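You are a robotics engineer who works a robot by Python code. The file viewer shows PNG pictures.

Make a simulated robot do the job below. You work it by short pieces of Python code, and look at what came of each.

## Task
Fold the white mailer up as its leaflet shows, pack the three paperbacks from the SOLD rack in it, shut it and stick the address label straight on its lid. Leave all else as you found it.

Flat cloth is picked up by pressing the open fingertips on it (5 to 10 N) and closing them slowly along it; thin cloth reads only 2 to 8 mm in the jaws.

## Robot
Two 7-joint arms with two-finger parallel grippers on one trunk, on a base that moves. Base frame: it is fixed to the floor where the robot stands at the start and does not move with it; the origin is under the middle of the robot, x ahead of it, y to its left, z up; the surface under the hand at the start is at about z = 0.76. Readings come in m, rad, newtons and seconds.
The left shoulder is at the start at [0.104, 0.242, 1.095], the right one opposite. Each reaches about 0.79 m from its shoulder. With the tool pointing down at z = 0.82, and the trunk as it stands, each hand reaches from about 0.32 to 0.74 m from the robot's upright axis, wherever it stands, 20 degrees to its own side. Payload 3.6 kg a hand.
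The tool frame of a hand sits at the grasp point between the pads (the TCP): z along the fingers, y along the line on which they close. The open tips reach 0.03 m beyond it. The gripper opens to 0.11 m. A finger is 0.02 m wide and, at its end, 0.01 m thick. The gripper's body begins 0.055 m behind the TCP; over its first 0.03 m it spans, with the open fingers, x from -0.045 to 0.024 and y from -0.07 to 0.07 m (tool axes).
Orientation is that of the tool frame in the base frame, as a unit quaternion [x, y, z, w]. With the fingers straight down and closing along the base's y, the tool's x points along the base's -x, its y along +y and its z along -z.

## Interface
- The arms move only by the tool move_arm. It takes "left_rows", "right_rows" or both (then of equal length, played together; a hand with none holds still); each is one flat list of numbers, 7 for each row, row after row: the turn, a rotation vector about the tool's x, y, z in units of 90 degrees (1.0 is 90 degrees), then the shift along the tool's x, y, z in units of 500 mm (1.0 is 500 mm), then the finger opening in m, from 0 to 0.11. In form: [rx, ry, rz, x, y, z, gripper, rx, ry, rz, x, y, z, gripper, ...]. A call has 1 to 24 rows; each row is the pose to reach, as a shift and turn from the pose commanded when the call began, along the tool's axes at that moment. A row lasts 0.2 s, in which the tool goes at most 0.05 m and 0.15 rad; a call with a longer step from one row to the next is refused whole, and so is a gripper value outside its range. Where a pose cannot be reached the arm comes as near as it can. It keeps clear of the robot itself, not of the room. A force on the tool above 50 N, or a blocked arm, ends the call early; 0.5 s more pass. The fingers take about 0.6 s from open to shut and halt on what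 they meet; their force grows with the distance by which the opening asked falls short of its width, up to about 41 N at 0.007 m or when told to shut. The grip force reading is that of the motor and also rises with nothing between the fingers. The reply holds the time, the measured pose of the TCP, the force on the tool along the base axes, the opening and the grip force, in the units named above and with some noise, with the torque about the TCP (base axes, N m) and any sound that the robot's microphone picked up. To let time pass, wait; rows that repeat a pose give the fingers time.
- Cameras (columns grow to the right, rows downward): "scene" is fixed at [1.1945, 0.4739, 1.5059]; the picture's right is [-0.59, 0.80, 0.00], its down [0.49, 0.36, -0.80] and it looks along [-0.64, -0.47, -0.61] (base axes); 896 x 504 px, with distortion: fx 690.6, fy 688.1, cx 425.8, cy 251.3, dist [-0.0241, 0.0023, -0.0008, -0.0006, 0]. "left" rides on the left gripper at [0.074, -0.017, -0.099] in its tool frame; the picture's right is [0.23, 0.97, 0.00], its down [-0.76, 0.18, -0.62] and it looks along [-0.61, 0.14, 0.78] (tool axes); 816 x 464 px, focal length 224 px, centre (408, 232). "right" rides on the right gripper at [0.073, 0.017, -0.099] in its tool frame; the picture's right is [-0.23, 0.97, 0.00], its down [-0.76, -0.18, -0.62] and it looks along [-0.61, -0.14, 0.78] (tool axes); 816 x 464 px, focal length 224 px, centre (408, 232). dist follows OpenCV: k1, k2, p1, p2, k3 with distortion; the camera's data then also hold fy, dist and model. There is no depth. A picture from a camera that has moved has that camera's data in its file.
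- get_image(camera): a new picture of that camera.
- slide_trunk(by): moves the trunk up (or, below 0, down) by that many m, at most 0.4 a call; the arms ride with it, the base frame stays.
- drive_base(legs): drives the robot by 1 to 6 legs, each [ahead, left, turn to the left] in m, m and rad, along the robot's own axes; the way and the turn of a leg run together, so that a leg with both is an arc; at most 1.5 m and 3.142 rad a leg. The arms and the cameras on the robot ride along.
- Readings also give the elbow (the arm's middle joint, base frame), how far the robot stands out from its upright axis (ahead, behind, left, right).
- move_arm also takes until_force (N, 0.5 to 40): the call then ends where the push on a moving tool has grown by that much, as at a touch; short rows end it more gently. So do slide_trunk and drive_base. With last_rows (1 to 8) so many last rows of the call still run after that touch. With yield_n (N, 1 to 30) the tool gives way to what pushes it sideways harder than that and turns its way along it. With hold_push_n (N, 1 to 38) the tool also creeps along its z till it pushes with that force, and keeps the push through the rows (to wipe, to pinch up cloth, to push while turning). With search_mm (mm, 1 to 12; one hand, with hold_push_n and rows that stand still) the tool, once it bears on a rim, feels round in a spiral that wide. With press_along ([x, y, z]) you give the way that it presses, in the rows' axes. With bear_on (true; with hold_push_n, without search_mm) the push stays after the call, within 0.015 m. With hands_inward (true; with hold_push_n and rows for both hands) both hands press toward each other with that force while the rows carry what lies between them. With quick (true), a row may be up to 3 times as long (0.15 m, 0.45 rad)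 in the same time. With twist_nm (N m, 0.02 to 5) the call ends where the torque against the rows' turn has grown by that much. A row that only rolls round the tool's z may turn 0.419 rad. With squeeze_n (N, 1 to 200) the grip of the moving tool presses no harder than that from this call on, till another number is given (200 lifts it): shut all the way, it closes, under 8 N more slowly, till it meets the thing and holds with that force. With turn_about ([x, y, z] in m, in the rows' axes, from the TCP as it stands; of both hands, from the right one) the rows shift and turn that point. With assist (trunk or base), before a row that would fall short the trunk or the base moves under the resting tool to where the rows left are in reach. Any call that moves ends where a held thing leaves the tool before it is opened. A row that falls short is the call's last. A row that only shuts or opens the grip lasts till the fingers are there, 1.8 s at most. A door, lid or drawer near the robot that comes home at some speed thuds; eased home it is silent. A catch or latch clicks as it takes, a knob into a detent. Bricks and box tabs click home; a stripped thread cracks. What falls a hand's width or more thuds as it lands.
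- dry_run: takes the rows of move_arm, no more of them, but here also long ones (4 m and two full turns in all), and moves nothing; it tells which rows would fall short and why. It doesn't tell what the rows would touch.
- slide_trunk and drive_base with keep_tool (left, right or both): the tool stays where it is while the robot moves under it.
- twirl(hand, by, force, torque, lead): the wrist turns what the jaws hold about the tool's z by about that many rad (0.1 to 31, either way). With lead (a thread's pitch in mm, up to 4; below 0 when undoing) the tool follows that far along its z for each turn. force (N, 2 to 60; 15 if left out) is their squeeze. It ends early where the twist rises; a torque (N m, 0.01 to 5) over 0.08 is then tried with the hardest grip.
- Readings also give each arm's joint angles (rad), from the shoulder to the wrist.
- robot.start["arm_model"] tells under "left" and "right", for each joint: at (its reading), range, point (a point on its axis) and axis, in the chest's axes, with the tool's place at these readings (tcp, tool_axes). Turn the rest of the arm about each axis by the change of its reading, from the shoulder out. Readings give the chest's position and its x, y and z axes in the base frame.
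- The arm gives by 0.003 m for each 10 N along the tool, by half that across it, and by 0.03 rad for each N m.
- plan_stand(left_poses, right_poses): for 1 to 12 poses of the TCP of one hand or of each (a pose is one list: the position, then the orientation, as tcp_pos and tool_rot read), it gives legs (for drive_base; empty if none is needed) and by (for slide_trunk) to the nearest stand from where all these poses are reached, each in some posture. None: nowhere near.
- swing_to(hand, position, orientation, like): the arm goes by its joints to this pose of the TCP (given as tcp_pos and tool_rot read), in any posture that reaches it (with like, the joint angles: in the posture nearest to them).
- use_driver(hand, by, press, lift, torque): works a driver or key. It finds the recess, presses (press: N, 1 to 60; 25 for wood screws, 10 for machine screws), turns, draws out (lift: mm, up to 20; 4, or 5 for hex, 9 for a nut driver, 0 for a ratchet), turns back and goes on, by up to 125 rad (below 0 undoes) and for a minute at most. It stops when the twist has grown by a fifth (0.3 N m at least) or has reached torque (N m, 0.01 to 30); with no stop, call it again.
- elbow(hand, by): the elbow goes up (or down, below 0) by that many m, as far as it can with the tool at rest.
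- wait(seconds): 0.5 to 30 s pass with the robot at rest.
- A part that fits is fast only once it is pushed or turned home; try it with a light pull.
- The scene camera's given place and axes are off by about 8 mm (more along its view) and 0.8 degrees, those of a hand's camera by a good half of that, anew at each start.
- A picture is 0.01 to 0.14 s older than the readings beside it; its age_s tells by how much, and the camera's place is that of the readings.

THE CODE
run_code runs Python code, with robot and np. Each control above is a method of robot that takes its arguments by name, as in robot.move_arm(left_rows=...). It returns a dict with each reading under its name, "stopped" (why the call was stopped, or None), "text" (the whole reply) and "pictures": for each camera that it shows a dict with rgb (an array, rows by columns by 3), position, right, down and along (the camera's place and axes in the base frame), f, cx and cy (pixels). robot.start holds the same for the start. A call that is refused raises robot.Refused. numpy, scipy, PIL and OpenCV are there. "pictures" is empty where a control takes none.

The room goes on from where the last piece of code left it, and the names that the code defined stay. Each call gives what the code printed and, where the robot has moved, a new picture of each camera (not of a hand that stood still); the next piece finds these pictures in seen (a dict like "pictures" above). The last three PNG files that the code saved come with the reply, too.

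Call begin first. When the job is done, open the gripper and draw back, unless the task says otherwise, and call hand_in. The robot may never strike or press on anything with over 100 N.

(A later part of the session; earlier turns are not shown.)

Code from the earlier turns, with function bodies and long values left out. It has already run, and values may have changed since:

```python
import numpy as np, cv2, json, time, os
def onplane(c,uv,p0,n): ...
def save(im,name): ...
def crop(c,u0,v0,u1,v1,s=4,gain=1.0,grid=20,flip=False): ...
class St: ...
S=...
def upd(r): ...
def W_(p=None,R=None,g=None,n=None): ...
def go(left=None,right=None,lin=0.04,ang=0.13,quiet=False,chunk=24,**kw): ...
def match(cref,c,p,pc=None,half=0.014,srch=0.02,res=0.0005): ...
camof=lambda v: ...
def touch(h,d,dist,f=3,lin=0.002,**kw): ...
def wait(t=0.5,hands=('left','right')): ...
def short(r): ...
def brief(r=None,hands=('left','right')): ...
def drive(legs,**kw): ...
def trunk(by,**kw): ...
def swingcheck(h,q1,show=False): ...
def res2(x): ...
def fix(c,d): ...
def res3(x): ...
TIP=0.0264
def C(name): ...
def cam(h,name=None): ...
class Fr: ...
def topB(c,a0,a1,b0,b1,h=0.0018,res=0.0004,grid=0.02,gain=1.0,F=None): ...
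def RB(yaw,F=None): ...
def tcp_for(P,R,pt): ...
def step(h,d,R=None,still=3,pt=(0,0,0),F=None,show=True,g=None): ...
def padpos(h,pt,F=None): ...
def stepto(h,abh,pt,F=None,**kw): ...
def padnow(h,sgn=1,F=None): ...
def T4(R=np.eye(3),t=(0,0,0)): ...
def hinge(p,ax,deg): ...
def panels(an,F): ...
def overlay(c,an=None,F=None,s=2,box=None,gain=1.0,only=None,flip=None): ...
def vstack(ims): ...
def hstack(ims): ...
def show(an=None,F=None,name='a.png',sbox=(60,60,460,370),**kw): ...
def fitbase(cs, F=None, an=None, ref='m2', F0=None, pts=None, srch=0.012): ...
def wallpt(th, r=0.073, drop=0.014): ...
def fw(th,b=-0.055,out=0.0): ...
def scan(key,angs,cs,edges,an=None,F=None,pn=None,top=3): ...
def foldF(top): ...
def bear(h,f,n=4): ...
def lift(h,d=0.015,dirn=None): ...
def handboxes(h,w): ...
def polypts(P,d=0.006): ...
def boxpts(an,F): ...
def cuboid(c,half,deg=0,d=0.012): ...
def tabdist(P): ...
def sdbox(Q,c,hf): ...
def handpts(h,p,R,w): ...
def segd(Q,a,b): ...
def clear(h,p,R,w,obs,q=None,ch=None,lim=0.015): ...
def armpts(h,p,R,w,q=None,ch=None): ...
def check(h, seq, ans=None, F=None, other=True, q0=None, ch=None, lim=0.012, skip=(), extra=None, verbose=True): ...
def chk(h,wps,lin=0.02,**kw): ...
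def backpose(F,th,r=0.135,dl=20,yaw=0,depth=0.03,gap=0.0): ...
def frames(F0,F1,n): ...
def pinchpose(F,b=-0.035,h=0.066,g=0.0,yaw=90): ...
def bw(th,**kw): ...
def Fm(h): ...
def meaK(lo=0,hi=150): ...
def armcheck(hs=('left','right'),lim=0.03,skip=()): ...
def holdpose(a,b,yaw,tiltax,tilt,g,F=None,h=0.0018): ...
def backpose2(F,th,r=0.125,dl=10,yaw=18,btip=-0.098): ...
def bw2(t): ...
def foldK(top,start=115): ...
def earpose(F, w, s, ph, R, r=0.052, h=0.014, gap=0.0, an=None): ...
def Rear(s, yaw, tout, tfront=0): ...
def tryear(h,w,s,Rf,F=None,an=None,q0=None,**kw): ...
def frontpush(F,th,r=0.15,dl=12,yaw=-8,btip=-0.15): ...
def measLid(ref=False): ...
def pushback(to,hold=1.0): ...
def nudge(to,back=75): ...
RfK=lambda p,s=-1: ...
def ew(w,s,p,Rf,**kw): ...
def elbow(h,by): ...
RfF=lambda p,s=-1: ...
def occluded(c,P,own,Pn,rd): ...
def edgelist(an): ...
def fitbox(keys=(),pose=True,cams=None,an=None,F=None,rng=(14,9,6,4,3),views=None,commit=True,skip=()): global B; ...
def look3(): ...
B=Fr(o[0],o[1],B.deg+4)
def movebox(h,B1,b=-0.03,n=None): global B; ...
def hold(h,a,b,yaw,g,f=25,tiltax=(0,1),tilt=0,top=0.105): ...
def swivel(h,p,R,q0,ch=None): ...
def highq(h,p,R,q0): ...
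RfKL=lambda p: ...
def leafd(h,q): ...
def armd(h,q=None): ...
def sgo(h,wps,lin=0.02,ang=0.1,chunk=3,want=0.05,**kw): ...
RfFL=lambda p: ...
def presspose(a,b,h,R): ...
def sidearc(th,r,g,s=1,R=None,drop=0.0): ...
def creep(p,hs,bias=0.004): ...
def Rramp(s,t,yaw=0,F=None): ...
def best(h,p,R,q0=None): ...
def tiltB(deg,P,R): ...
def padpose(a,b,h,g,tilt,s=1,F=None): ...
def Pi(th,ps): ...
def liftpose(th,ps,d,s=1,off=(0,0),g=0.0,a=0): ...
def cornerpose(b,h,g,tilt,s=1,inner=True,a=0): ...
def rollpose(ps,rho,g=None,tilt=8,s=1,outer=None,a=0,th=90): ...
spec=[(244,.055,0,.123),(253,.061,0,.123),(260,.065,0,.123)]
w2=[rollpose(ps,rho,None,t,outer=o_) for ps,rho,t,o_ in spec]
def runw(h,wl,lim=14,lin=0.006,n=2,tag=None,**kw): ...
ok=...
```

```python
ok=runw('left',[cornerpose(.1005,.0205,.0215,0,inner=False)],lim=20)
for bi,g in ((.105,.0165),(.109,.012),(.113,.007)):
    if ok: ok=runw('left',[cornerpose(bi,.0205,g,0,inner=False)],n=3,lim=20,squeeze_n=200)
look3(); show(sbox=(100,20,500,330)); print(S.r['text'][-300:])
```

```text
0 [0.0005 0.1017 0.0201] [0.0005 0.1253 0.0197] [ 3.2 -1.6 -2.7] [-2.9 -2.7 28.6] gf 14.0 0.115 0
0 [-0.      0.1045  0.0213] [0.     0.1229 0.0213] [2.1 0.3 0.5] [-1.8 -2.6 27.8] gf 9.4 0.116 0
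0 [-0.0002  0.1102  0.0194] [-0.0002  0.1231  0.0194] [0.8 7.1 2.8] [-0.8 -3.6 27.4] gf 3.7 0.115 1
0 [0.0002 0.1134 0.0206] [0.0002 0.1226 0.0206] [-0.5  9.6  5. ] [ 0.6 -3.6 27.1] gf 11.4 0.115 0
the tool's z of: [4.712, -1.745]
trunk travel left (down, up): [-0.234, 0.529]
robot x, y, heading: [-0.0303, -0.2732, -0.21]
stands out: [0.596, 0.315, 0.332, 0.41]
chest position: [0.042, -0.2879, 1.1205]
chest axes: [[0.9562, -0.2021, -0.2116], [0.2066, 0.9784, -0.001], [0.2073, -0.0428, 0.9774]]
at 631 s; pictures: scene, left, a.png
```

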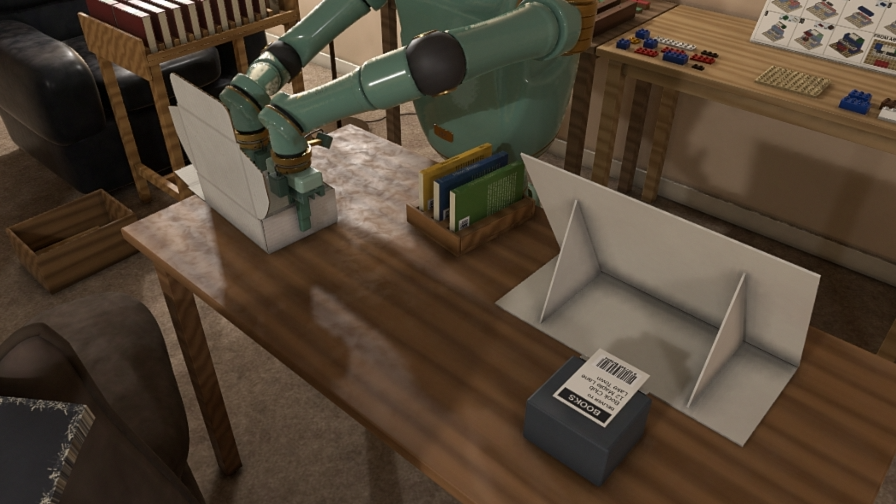

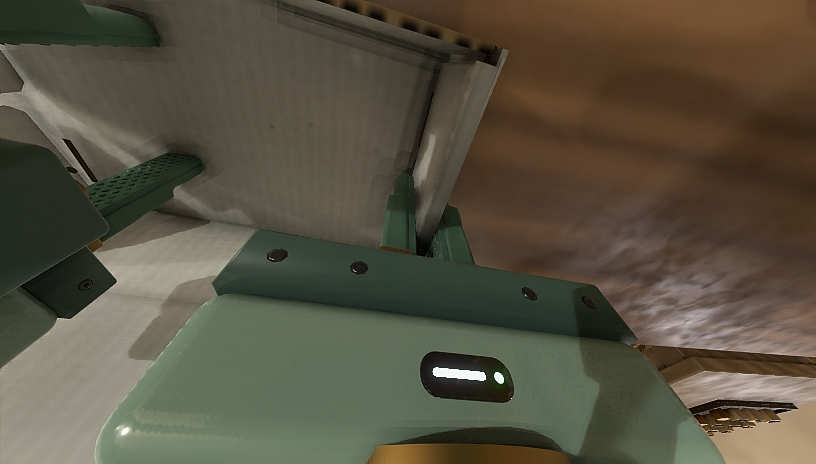

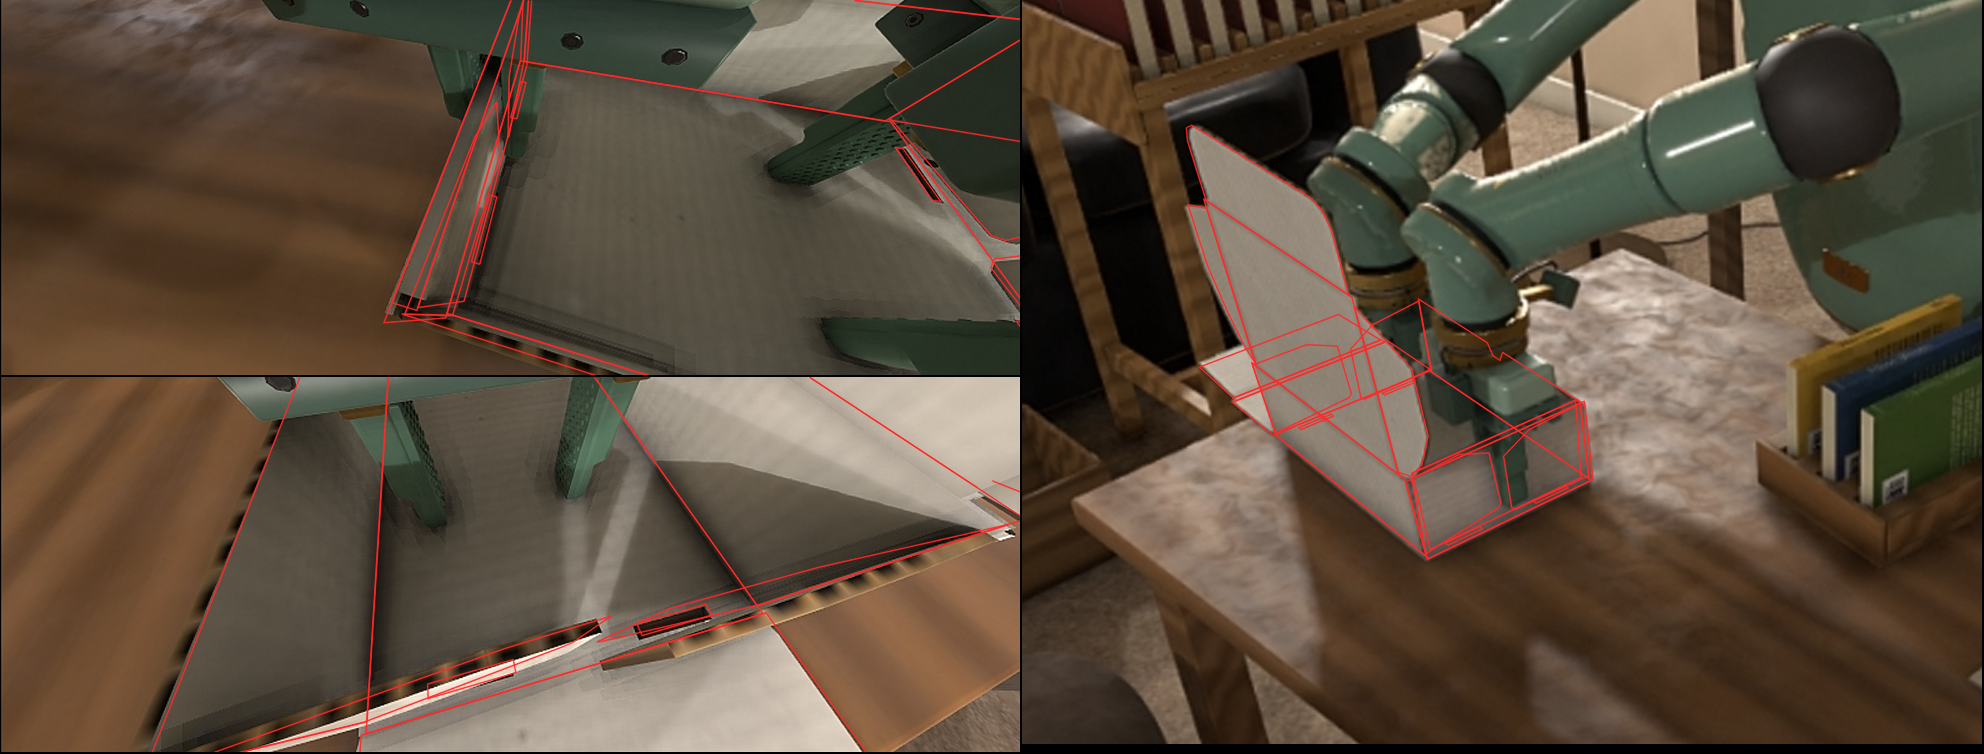

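```python
print([k for k in S.r if not k.startswith(('left_','right_'))])
go(left=[W_(B.p(0,.1180,.0205+TIP),RB(0),0.0,1),W_(n=5)],squeeze_n=30); print(padnow('left',-1),padnow('left',1),Fm('left'))
print(S.r['text'])
```

```text
['stopped', 'text', 'time_s', "left joints allow a turn about the tool's z of", 'trunk travel left (down, up)', 'robot x, y, heading', 'stands out', 'chest position', 'chest axes', 'pictures']
L p [ 0.5056 -0.3515  0.8116] z [ 0.  0. -1.] y [0.18 0.98 0.  ] F [2.1, 5.9, 2.7] w 0.0089 gf 29.2
[0.0001 0.1136 0.0206] [0.0002 0.1225 0.0206] [0.8 6.3 2. ]
time_s: 632.1
left_tcp_pos: [0.5056, -0.3515, 0.8116]
left_tool_rot: [0.091, 0.996, 0.002, 0.0]
left_force: [2.1, 5.9, 2.7]
left_mean force: [1.88, 6.02, 2.0]
left_ft_torque: [0.1, -0.17, -0.25]
left_grip_width: 0.0089
left_gripper_force: 29.2
left_joint angles: [1.862, 0.131, -2.086, 1.342, 2.142, -1.304, 1.534]
left_elbow: [0.4214, -0.1055, 1.1259]
right_tcp_pos: [0.4643, -0.5062, 0.793]
right_tool_rot: [-0.639, 0.769, -0.001, 0.001]
right_force: [-0.9, -2.9, 27.3]
right_mean force: [-1.03, -2.81, 27.22]
right_still pressing with: 28
right_ft_torque: [-0.03, 0.34, -0.01]
right_grip_width: 0.0598
right_gripper_force: 0.3
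right_joint angles: [1.1, 0.379, -0.991, 1.536, 1.709, -2.227, 0.093]
right_elbow: [0.2309, -0.6728, 0.9391]
left joints allow a turn about the tool's z of: [4.712, -1.745]
trunk travel left (down, up): [-0.234, 0.529]
robot x, y, heading: [-0.0303, -0.2732, -0.21]
stands out: [0.596, 0.315, 0.332, 0.41]
chest position: [0.0422, -0.2883, 1.1204]
chest axes: [[0.9562, -0.2021, -0.2119], [0.2067, 0.9784, -0.0007], [0.2074, -0.0431, 0.9773]]
at 632 s; pictures: scene
```

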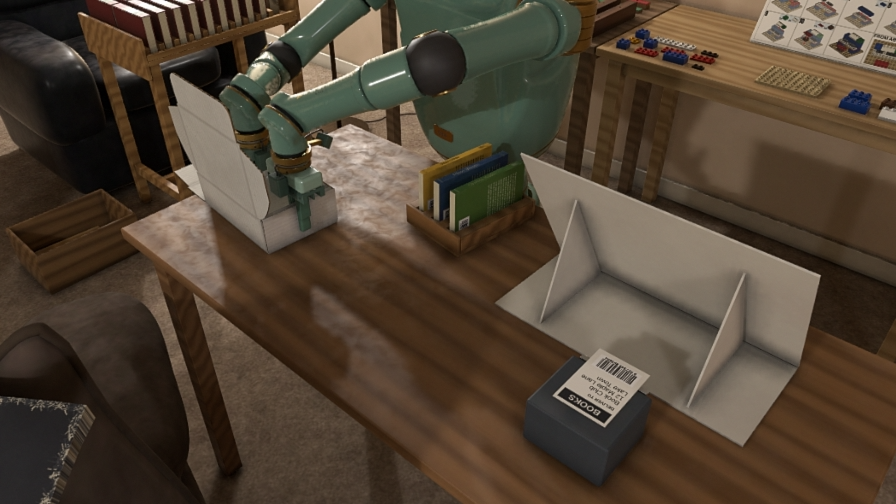

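```python
go(left=[W_(B.p(0,.1135,.0205+TIP),RB(0),0.022,3),W_(n=3)],squeeze_n=200); print(padnow('left',-1),padnow('left',1),Fm('left'))
c1=cam('left'); save(crop(c1,340,0,560,260,4,1.3,20,True),'b.png')
look3(); show(sbox=(100,20,500,330))
```

```text
L p [ 0.5043 -0.3556  0.8101] z [-0.  0. -1.] y [ 0.18  0.98 -0.  ] F [0.2, 0.4, 0.6] w 0.0216 gf 0.0
[-0.0004  0.1029  0.0191] [-0.0004  0.1245  0.0191] [ 0.3  0.8 -0.7]
at 633 s; pictures: scene, left, b.png, a.png
```

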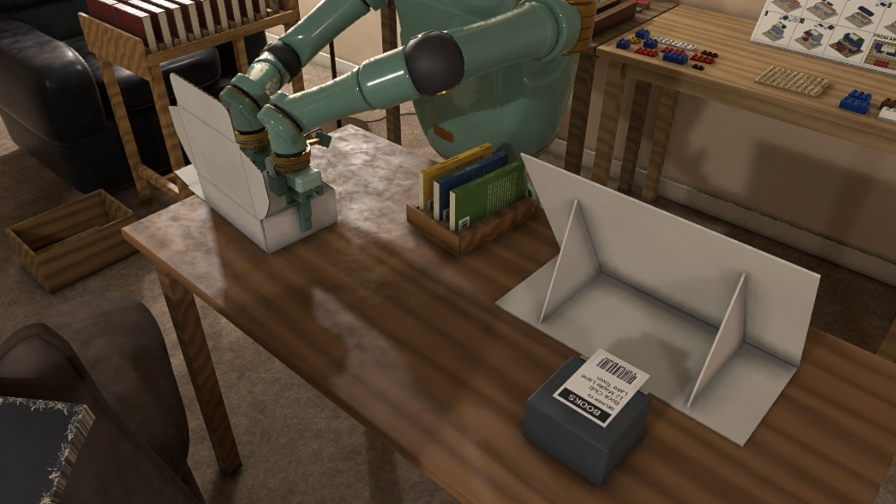

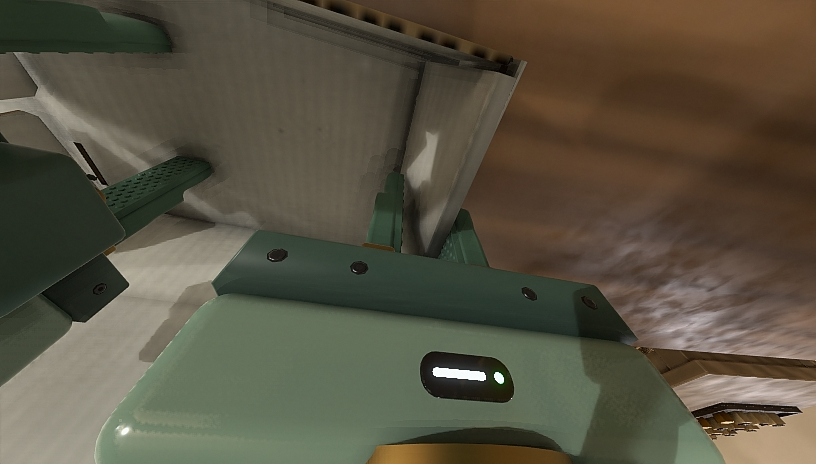

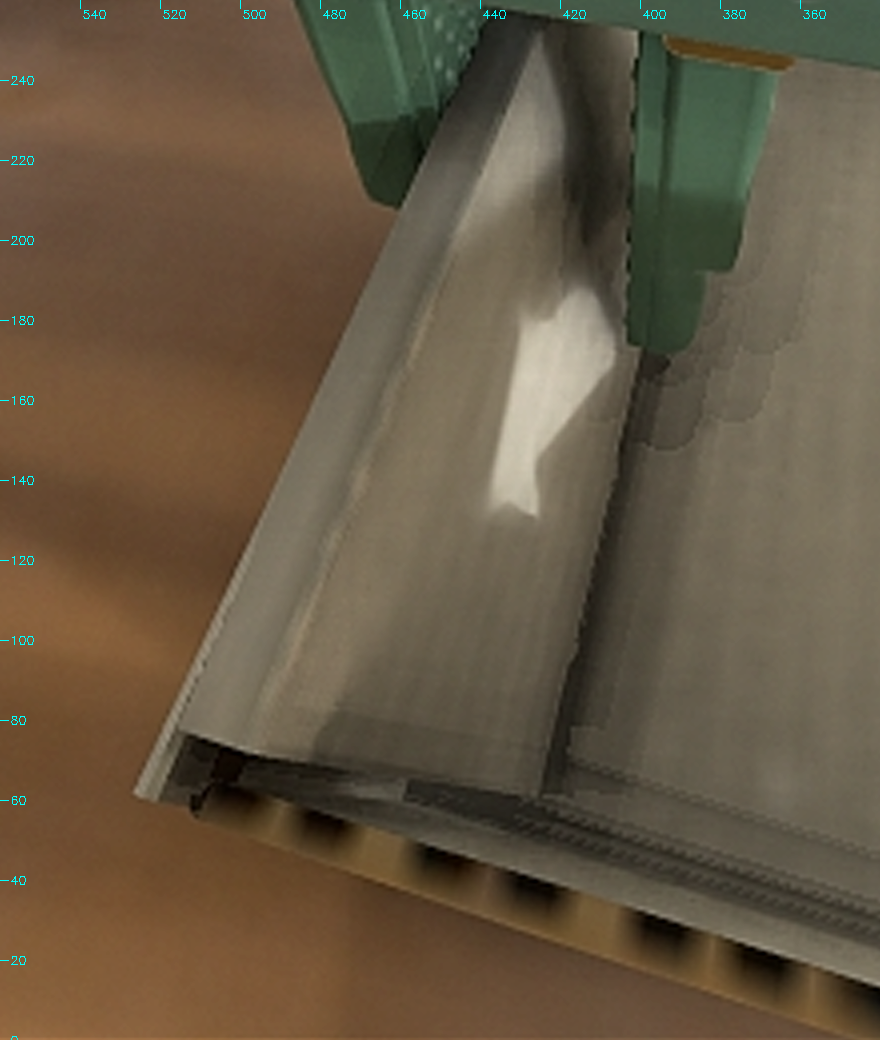

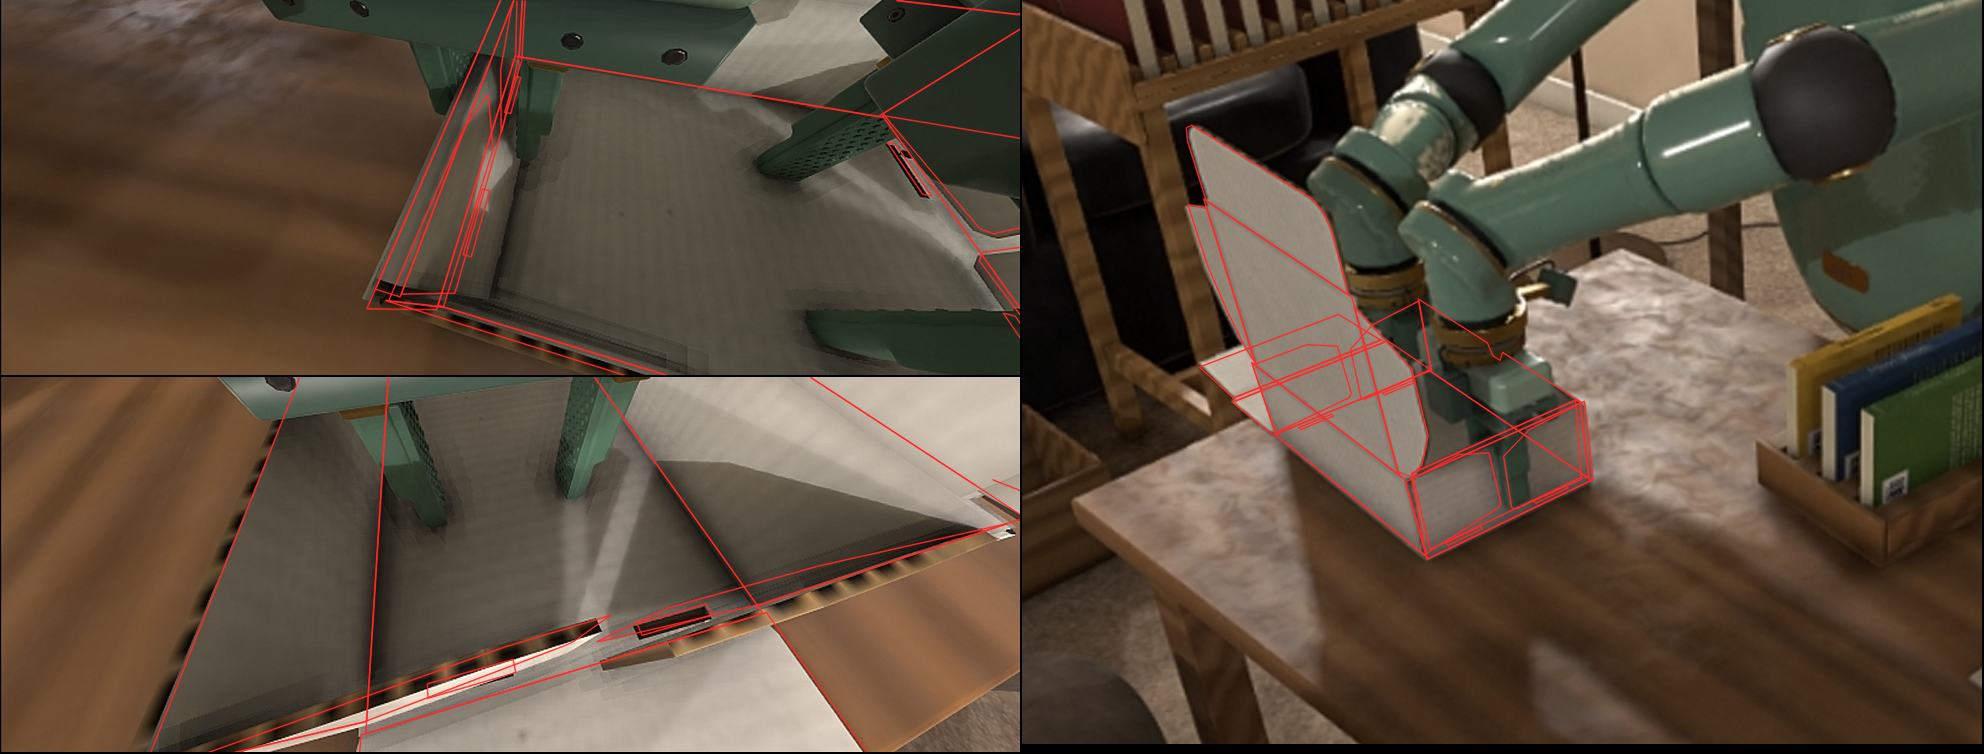

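```python
def clamp(bi,h,tau,s=1,top=.122,a=0,gmin=0):
    g=max(gmin,(top+(0.075-h)*np.tan(np.radians(tau))-bi)*np.cos(np.radians(tau)))
    return cornerpose(bi,h,g,-tau,s,inner=False,a=a)
wl=[clamp(.094,.019,0,top=.124),clamp(.092,.008,4,top=.124)]+[clamp(bi,.008,4) for bi in (.100,.105,.110,.114,.118)]
print([round(w['g'],4) for w in wl]); chk('left',wl,skip=('iL','oL','sL','eFL','eKL'))
ok=runw('left',wl,n=3,lim=20)
c1=cam('left'); save(crop(c1,340,0,560,260,4,1.3,20,True),'b.png')
```

```text
[np.float64(0.03), np.float64(0.0366), np.float64(0.0266), np.float64(0.0216), np.float64(0.0166), np.float64(0.0127), np.float64(0.0087)]
left ik 0.000 margin 0.53 | tip-/base 6@5, tip-/table 7@1, tip+/table 9@6, tip+/base 10@6
0 [-0.0018  0.0929  0.0194] [-0.0018  0.1225  0.0194] [-0.4  2.7  1. ] [-0.8 -3.  27.4] gf 0.9 0.120 0
1 [-0.0025  0.0906  0.0083] [-0.0024  0.1273  0.0108] [0.3 1.1 0.2] [-0.4 -2.6 27.5] gf 0.8 0.131 0
2 [-0.0033  0.0985  0.0058] [-0.0033  0.1256  0.0077] [0.4 2.4 1.7] [-0.6 -3.3 27.7] gf 0.3 0.128 0
3 [-0.0026  0.1029  0.0063] [-0.0026  0.1249  0.0076] [-1.2  1.7  1.5] [ 0.1 -3.3 27.5] gf 3.0 0.126 0
4 [-0.001   0.1096  0.008 ] [-0.0009  0.1266  0.0092] [-1.6 -0.7  0.2] [-0.2 -3.2 27.6] gf 1.4 0.125 1
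5 [0.0003 0.1125 0.0085] [0.0002 0.1255 0.0094] [-0.1 -2.1 -1.1] [-0.9 -2.8 27.9] gf 2.1 0.124 0
6 [-0.      0.1131  0.0086] [-0.      0.124   0.0091] [ 1.8 -7.  -0.1] [-0.9 -1.3 28. ] gf 16.7 0.121 0
at 643 s; pictures: scene, left, b.png
```

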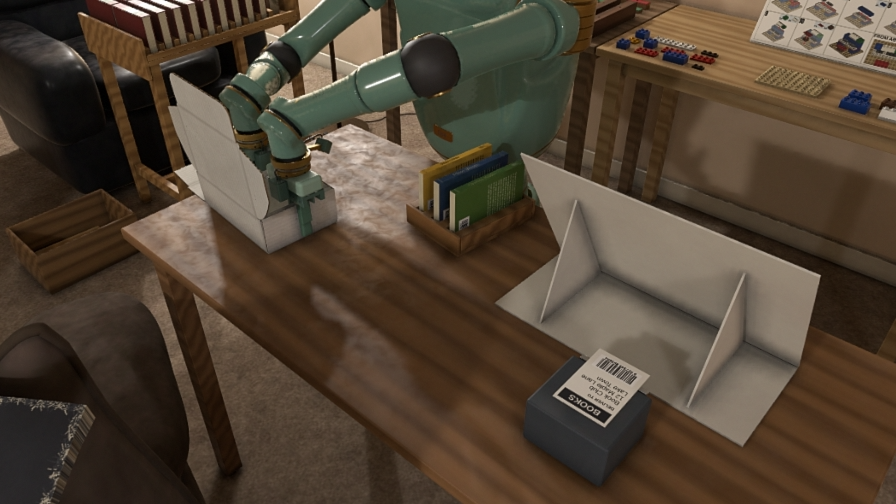

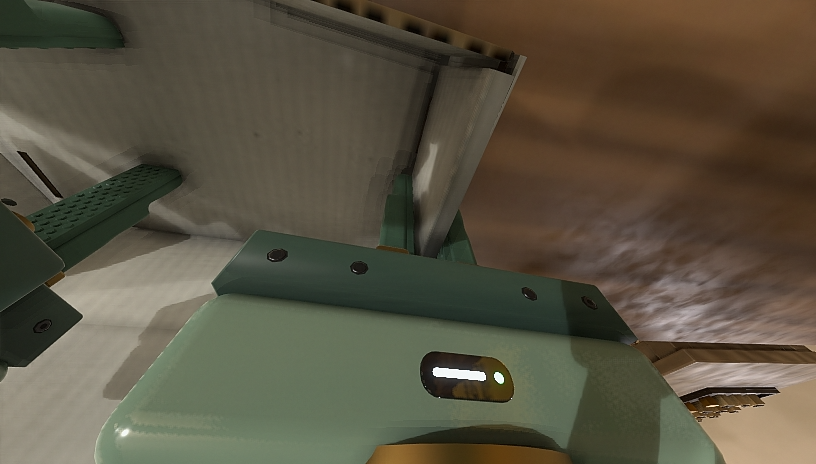

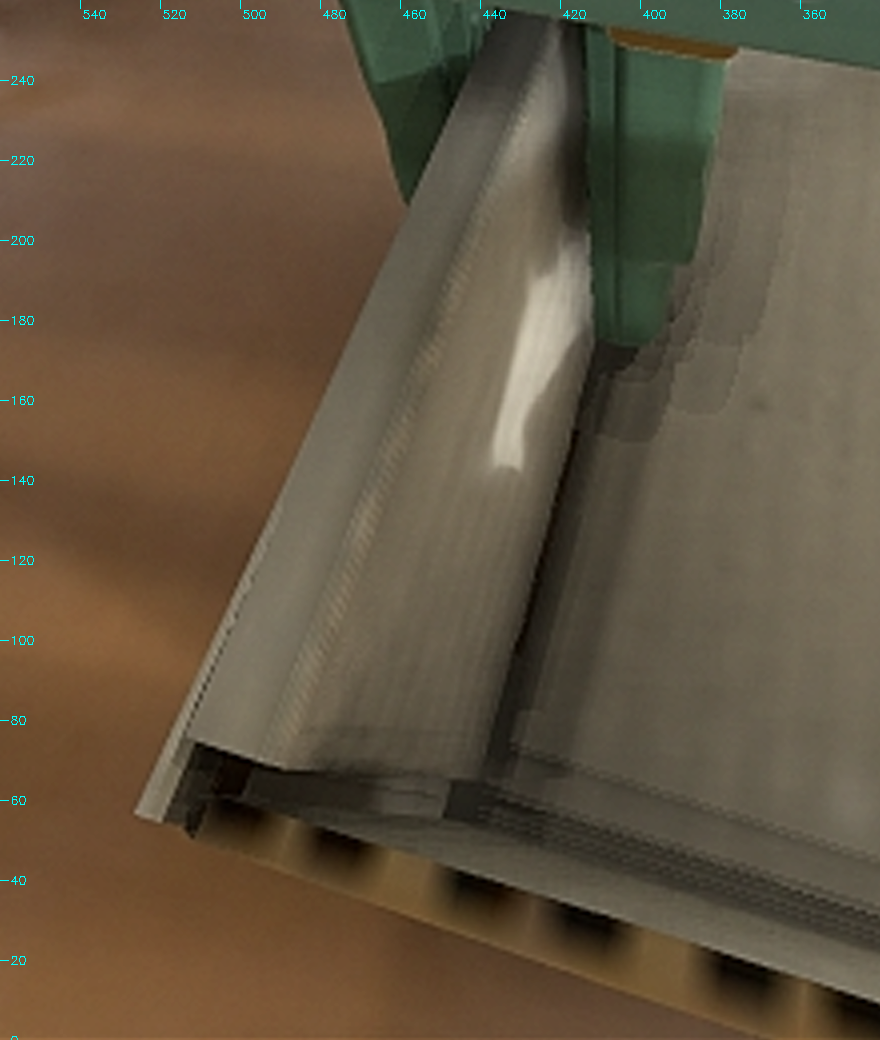

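```python
for nm,uv,a_ in (('foot',(439,65.5),-.0705),('strip in',(490,68),-.0738),('strip out',(512,75),-.074),('outer corner',(526,57),-.0775),('outer corner in',(519,55),-.0775)):
    print(nm,np.round(B.inv(onplane(c1,uv,B.p(a_,0,0),B.v(1,0)))*1000,1))
print(B.inv(c1['position']))
save(hstack([crop(c1,400,30,540,200,6,1.6,10,True),overlay(c1,None,None,6,(400,30,540,200),1.6,only=('base','iL','sL','oL','slotL-1','eFL','F'))]),'b.png')
```

```text
foot [-70.5  81.2 194.8]
strip in [ -73.8  173.9 -103.9]
strip out [ -74.   207.9 -131.2]
outer corner [-77.5 138.   34.9]
outer corner in [-77.5 135.4  34. ]
[-0.0696  0.09    0.1397]
at 643 s; pictures: b.png
```

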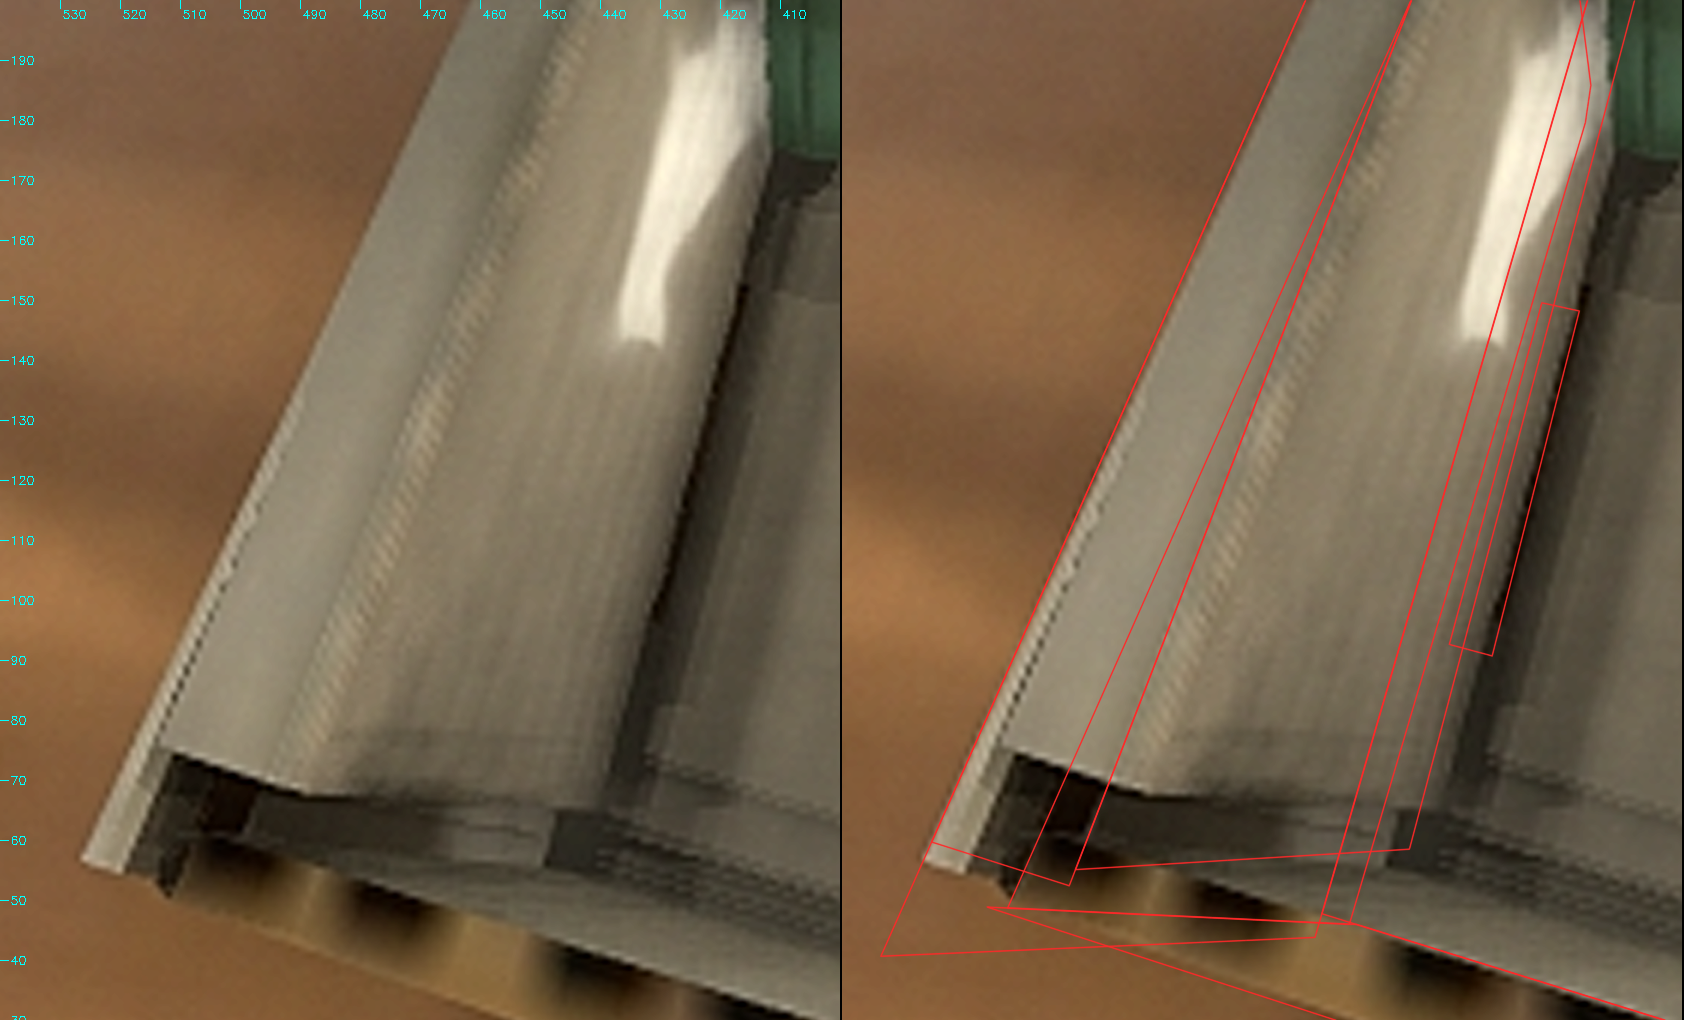

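```python
S.texts=[]
_upd=upd
def upd(r):
    S.r=r
    std=('left_','right_','time_s','trunk travel','robot x','stands out','chest ','left joints','right joints')
    ex=[l for l in r['text'].split('\n') if l.strip() and not l.startswith(std) and 'held thing left' not in l and 'changed by as much' not in l]
    if ex: S.texts.append((r.get('time_s'),ex)); import sys; print('   >>',ex,file=sys.stdout)
    return r
wl=[clamp(.116,h_,4,gmin=0) for h_ in (.006,.004)]
for w in wl: w['g']=S.g['left']
ok=runw('left',wl,n=3,lim=25,lin=0.002)
c1=cam('left'); save(crop(c1,400,30,540,200,6,1.6,10,True),'b.png')
```

```text
0 [0.     0.1131 0.0085] [0.     0.1238 0.009 ] [-1.3 -4.4  5. ] [ 0.1 -2.1 27.3] gf 15.7 0.121 0
1 [0.     0.1131 0.0085] [0.     0.1238 0.009 ] [-1.1 -2.   9.5] [ 0.9 -2.2 26.9] gf 16.2 0.120 0
at 645 s; pictures: scene, b.png
```

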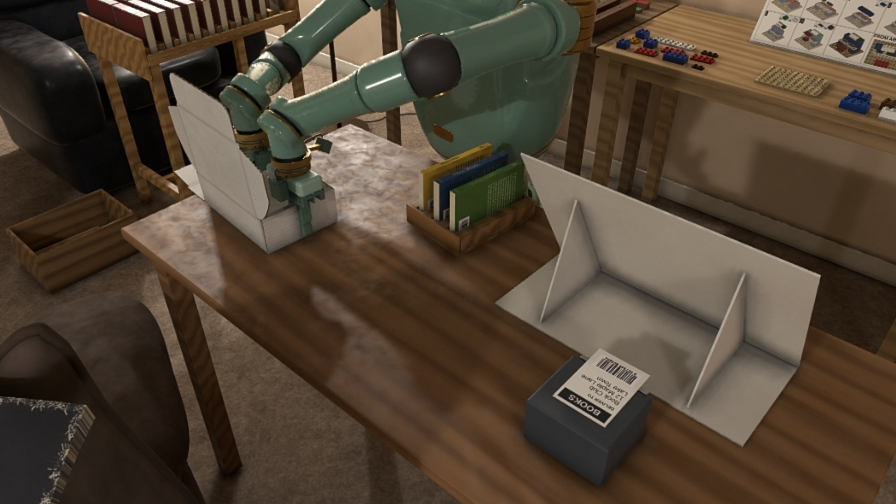

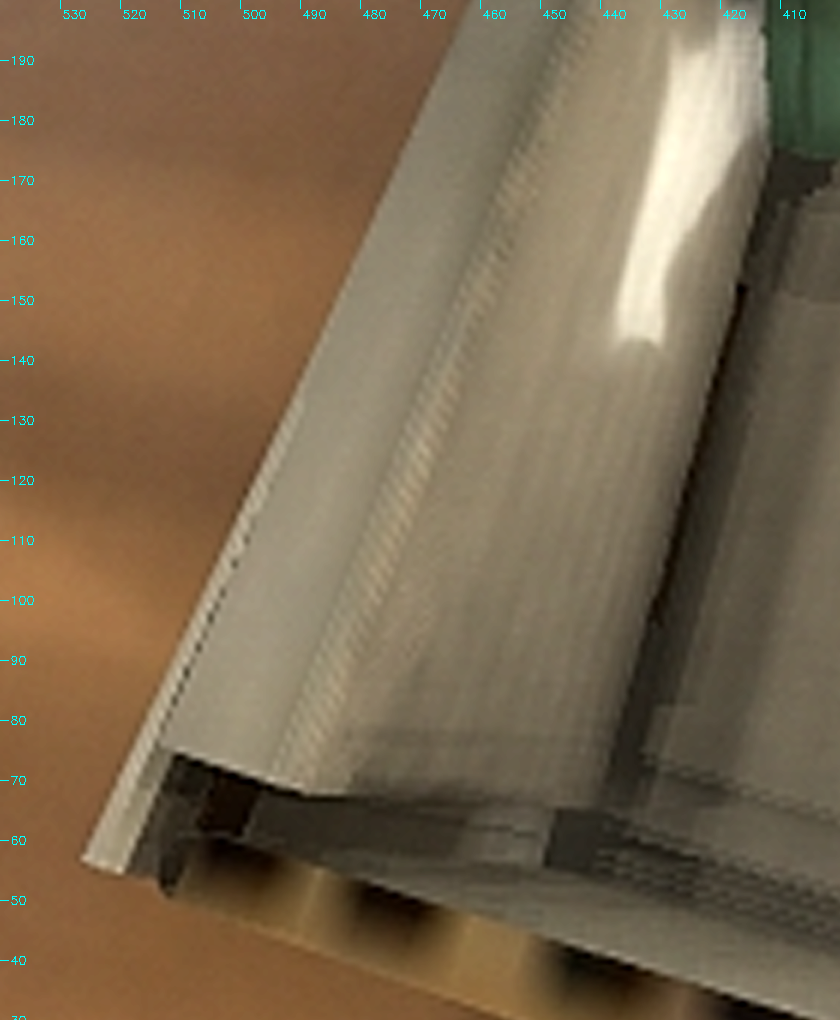

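```python
ok=runw('left',[clamp(.114,.008,4),clamp(.095,.008,4,top=.124)],n=3,lim=25,lin=0.004)
c1=cam('left'); save(hstack([crop(c1,400,30,540,200,6,1.6,10,True),overlay(c1,None,None,6,(400,30,540,200),1.6,only=('base','iL','sL','oL','slotL-1','eFL','F'))]),'b.png')
```

```text
0 [-0.0007  0.1123  0.0085] [-0.0006  0.1252  0.009 ] [-1.3 -0.8 -1.3] [-0.5 -2.4 27. ] gf 2.0 0.118 0
1 [-0.0006  0.096   0.0076] [-0.0007  0.1288  0.0101] [ 0.1 -0.1 -0.2] [-0.2 -2.1 27.3] gf 0.0 0.130 0
at 648 s; pictures: scene, left, b.png
```

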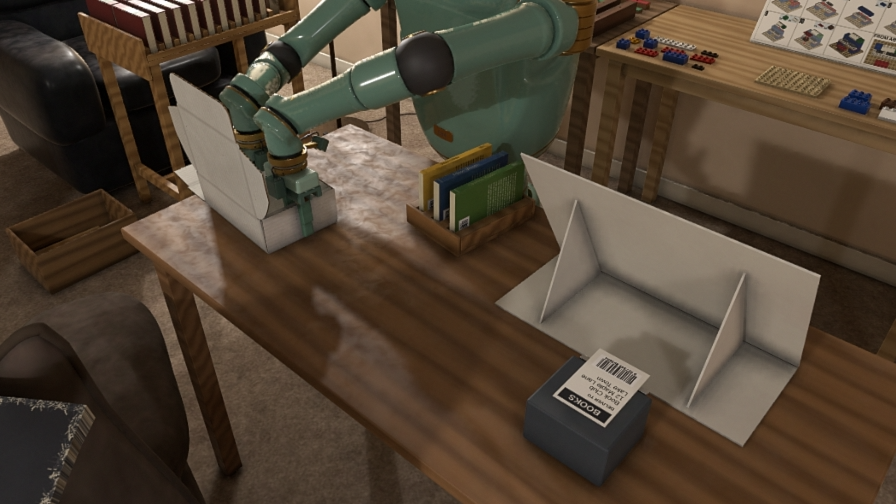

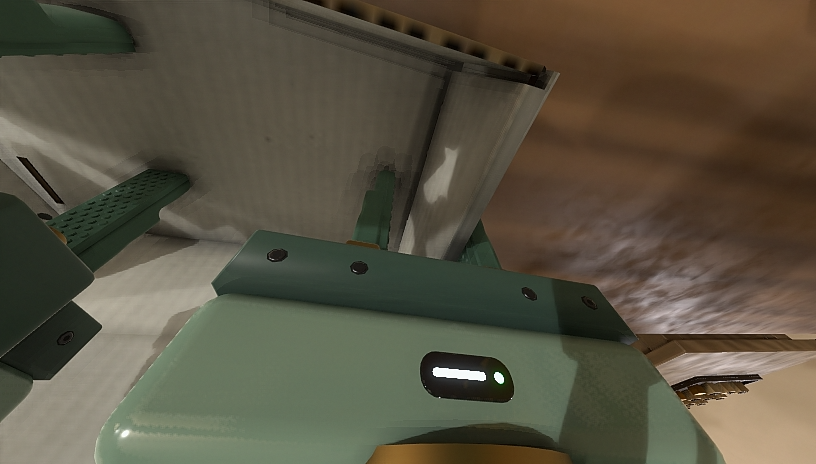

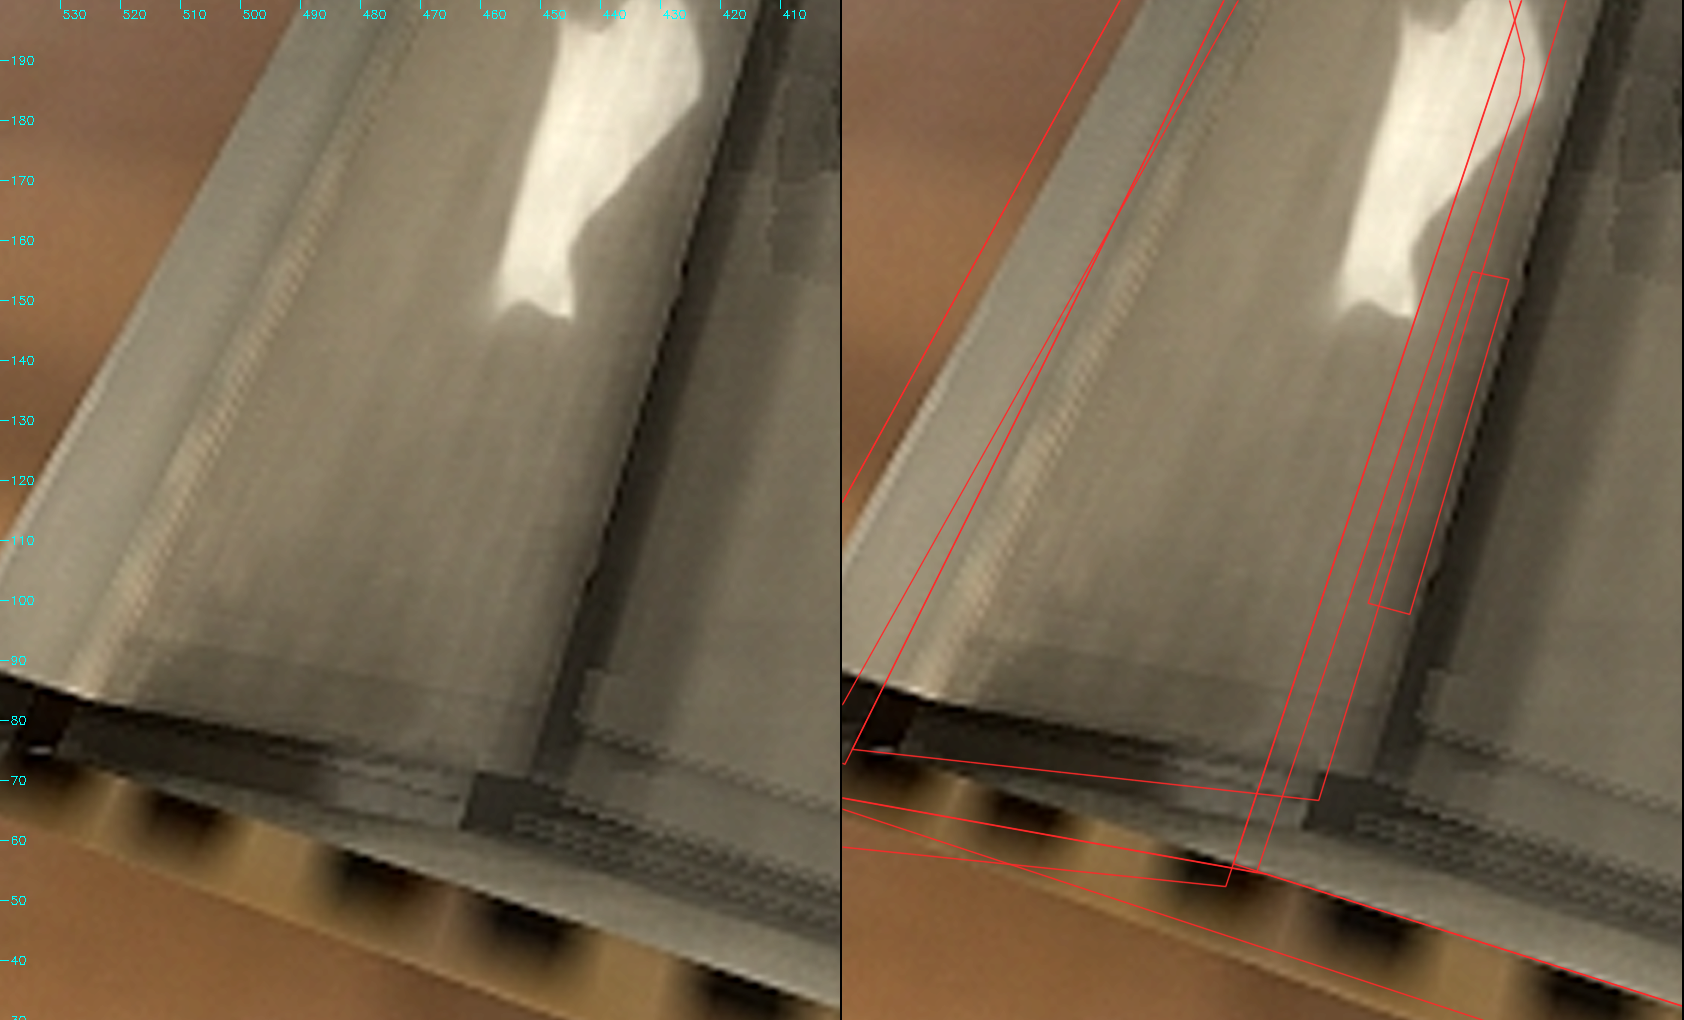

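```python
go(left=[W_(B.p(0,.115,.012+TIP),RB(0),0.044),W_(B.p(0,.115,.09+TIP),RB(0),0.044),W_(n=2)],lin=0.012)
look3(); a1,F1=fitbox(('F','K','oL','sL','iL'),commit=False,rng=(5,4,3,2))
c1=S.c['left']; save(hstack([crop(c1,380,20,500,260,4,1.6,10,True),overlay(c1,a1,F1,4,(380,20,500,260),1.6,only=('base','iL','sL','oL','slotL-1','slotL1','eFL','F'))]),'b.png')
print(S.texts)
```

```text
L p [ 0.5029 -0.3557  0.8808] z [ 0.    0.01 -1.  ] y [0.18 0.98 0.01] F [0.4, -0.2, -0.9] w 0.0441 gf 0.1
fit (0.4847 -0.4689 -10.5) {'F': 90.9, 'K': 85.7, 'oL': 89.7, 'sL': 85.1, 'iL': 92.8} n 488 med 0.19
[]
at 650 s; pictures: scene, left, b.png
```

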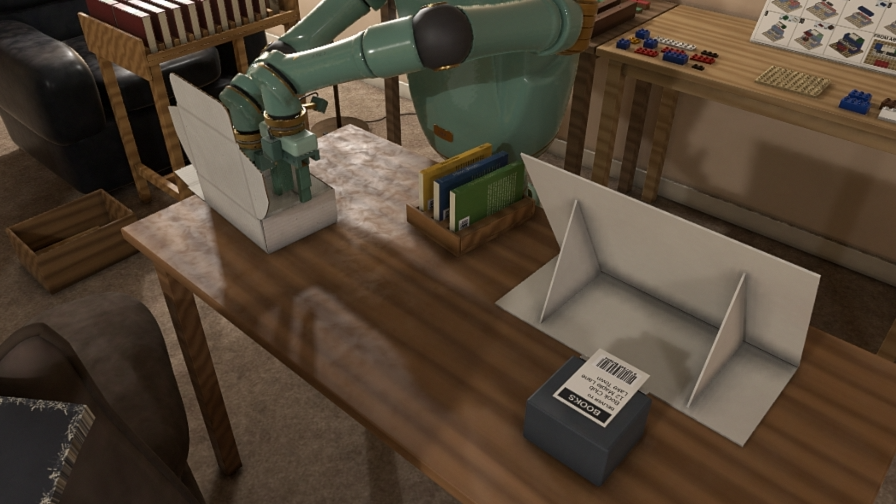

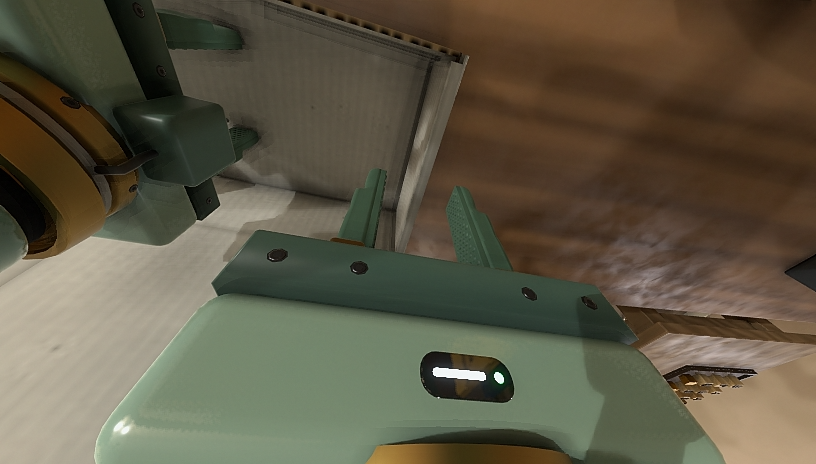

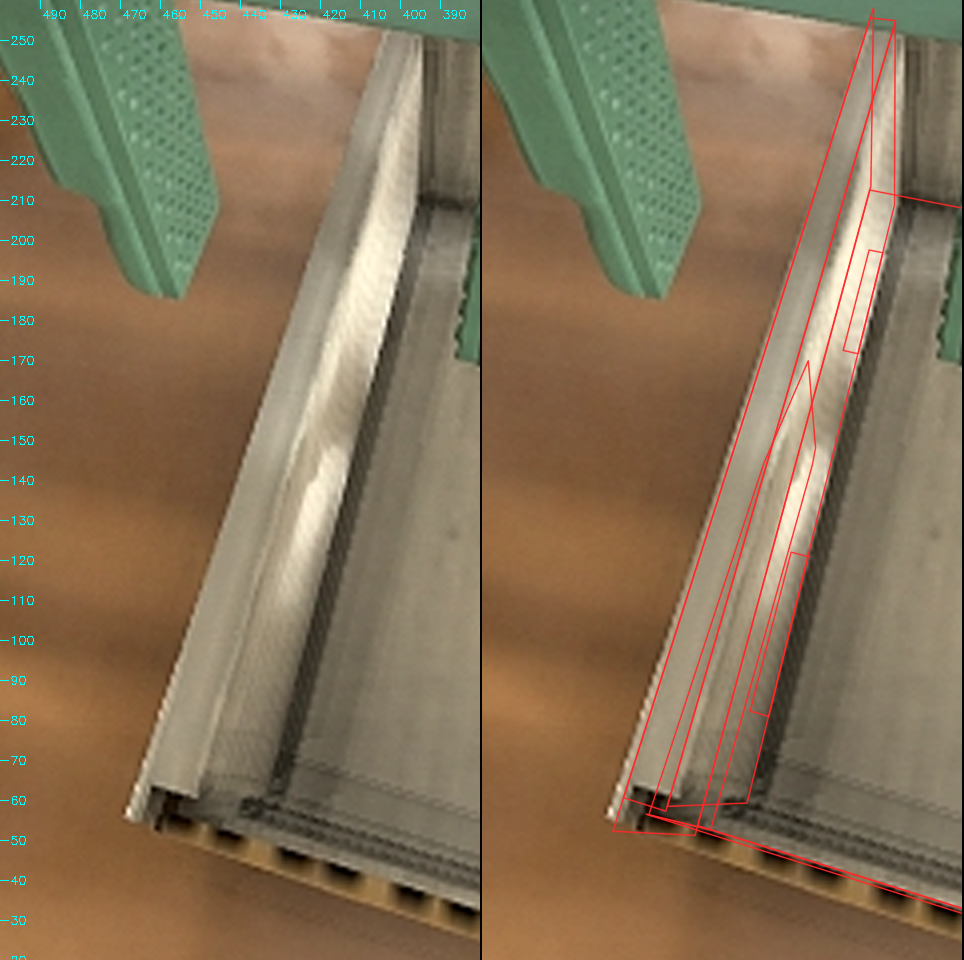

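```python
B=F1; S.an=a1
go(left=[W_(B.p(0,.1165,.088+TIP),RB(0),0.0,3),W_(B.p(0,.1165,.081+TIP))],lin=0.01,quiet=True)
for h_ in (.079,.077,.075,.073,.071,.069):
    runw('left',[W_(B.p(0,.1165,h_+TIP),RB(0),0.0)],n=3,lim=25,tag=[h_])
    if Fm('left')[2]>17: break
print(S.texts)
```

```text
0.079 [-0.0006  0.1165  0.0795] [-0.0006  0.1166  0.0795] [-0.3  0.2  0.2] [-0.6 -2.1 27.6] gf 30.7 0.128 0
0.077 [-0.0005  0.1148  0.077 ] [-0.0005  0.1149  0.077 ] [ 0.2 -0.   0.1] [-0.6 -2.  27.6] gf 30.8 0.128 0
0.075 [-0.0008  0.1146  0.0765] [-0.0008  0.1147  0.0765] [1.1 0.5 2.8] [-0.4 -2.6 27.6] gf 31.1 0.128 0
    heard: click, click
   >> ['heard: click, click']

0.073 [-0.0006  0.115   0.0751] [-0.0006  0.1151  0.0751] [0.  0.2 7.3] [ 0.6 -1.9 26.7] gf 31.2 0.128 0
0.071 [-0.0006  0.1151  0.0748] [-0.0006  0.1152  0.0748] [ 0.4 -0.6 11.4] [ 1.3 -1.6 26.9] gf 30.8 0.128 0
0.069 [-0.0006  0.1147  0.0747] [-0.0006  0.1148  0.0747] [-0.  -0.5 16.3] [ 1.8 -1.4 27.6] gf 31.6 0.128 0
[(654.8, ['heard: click, click'])]
at 657 s; pictures: scene, left
```

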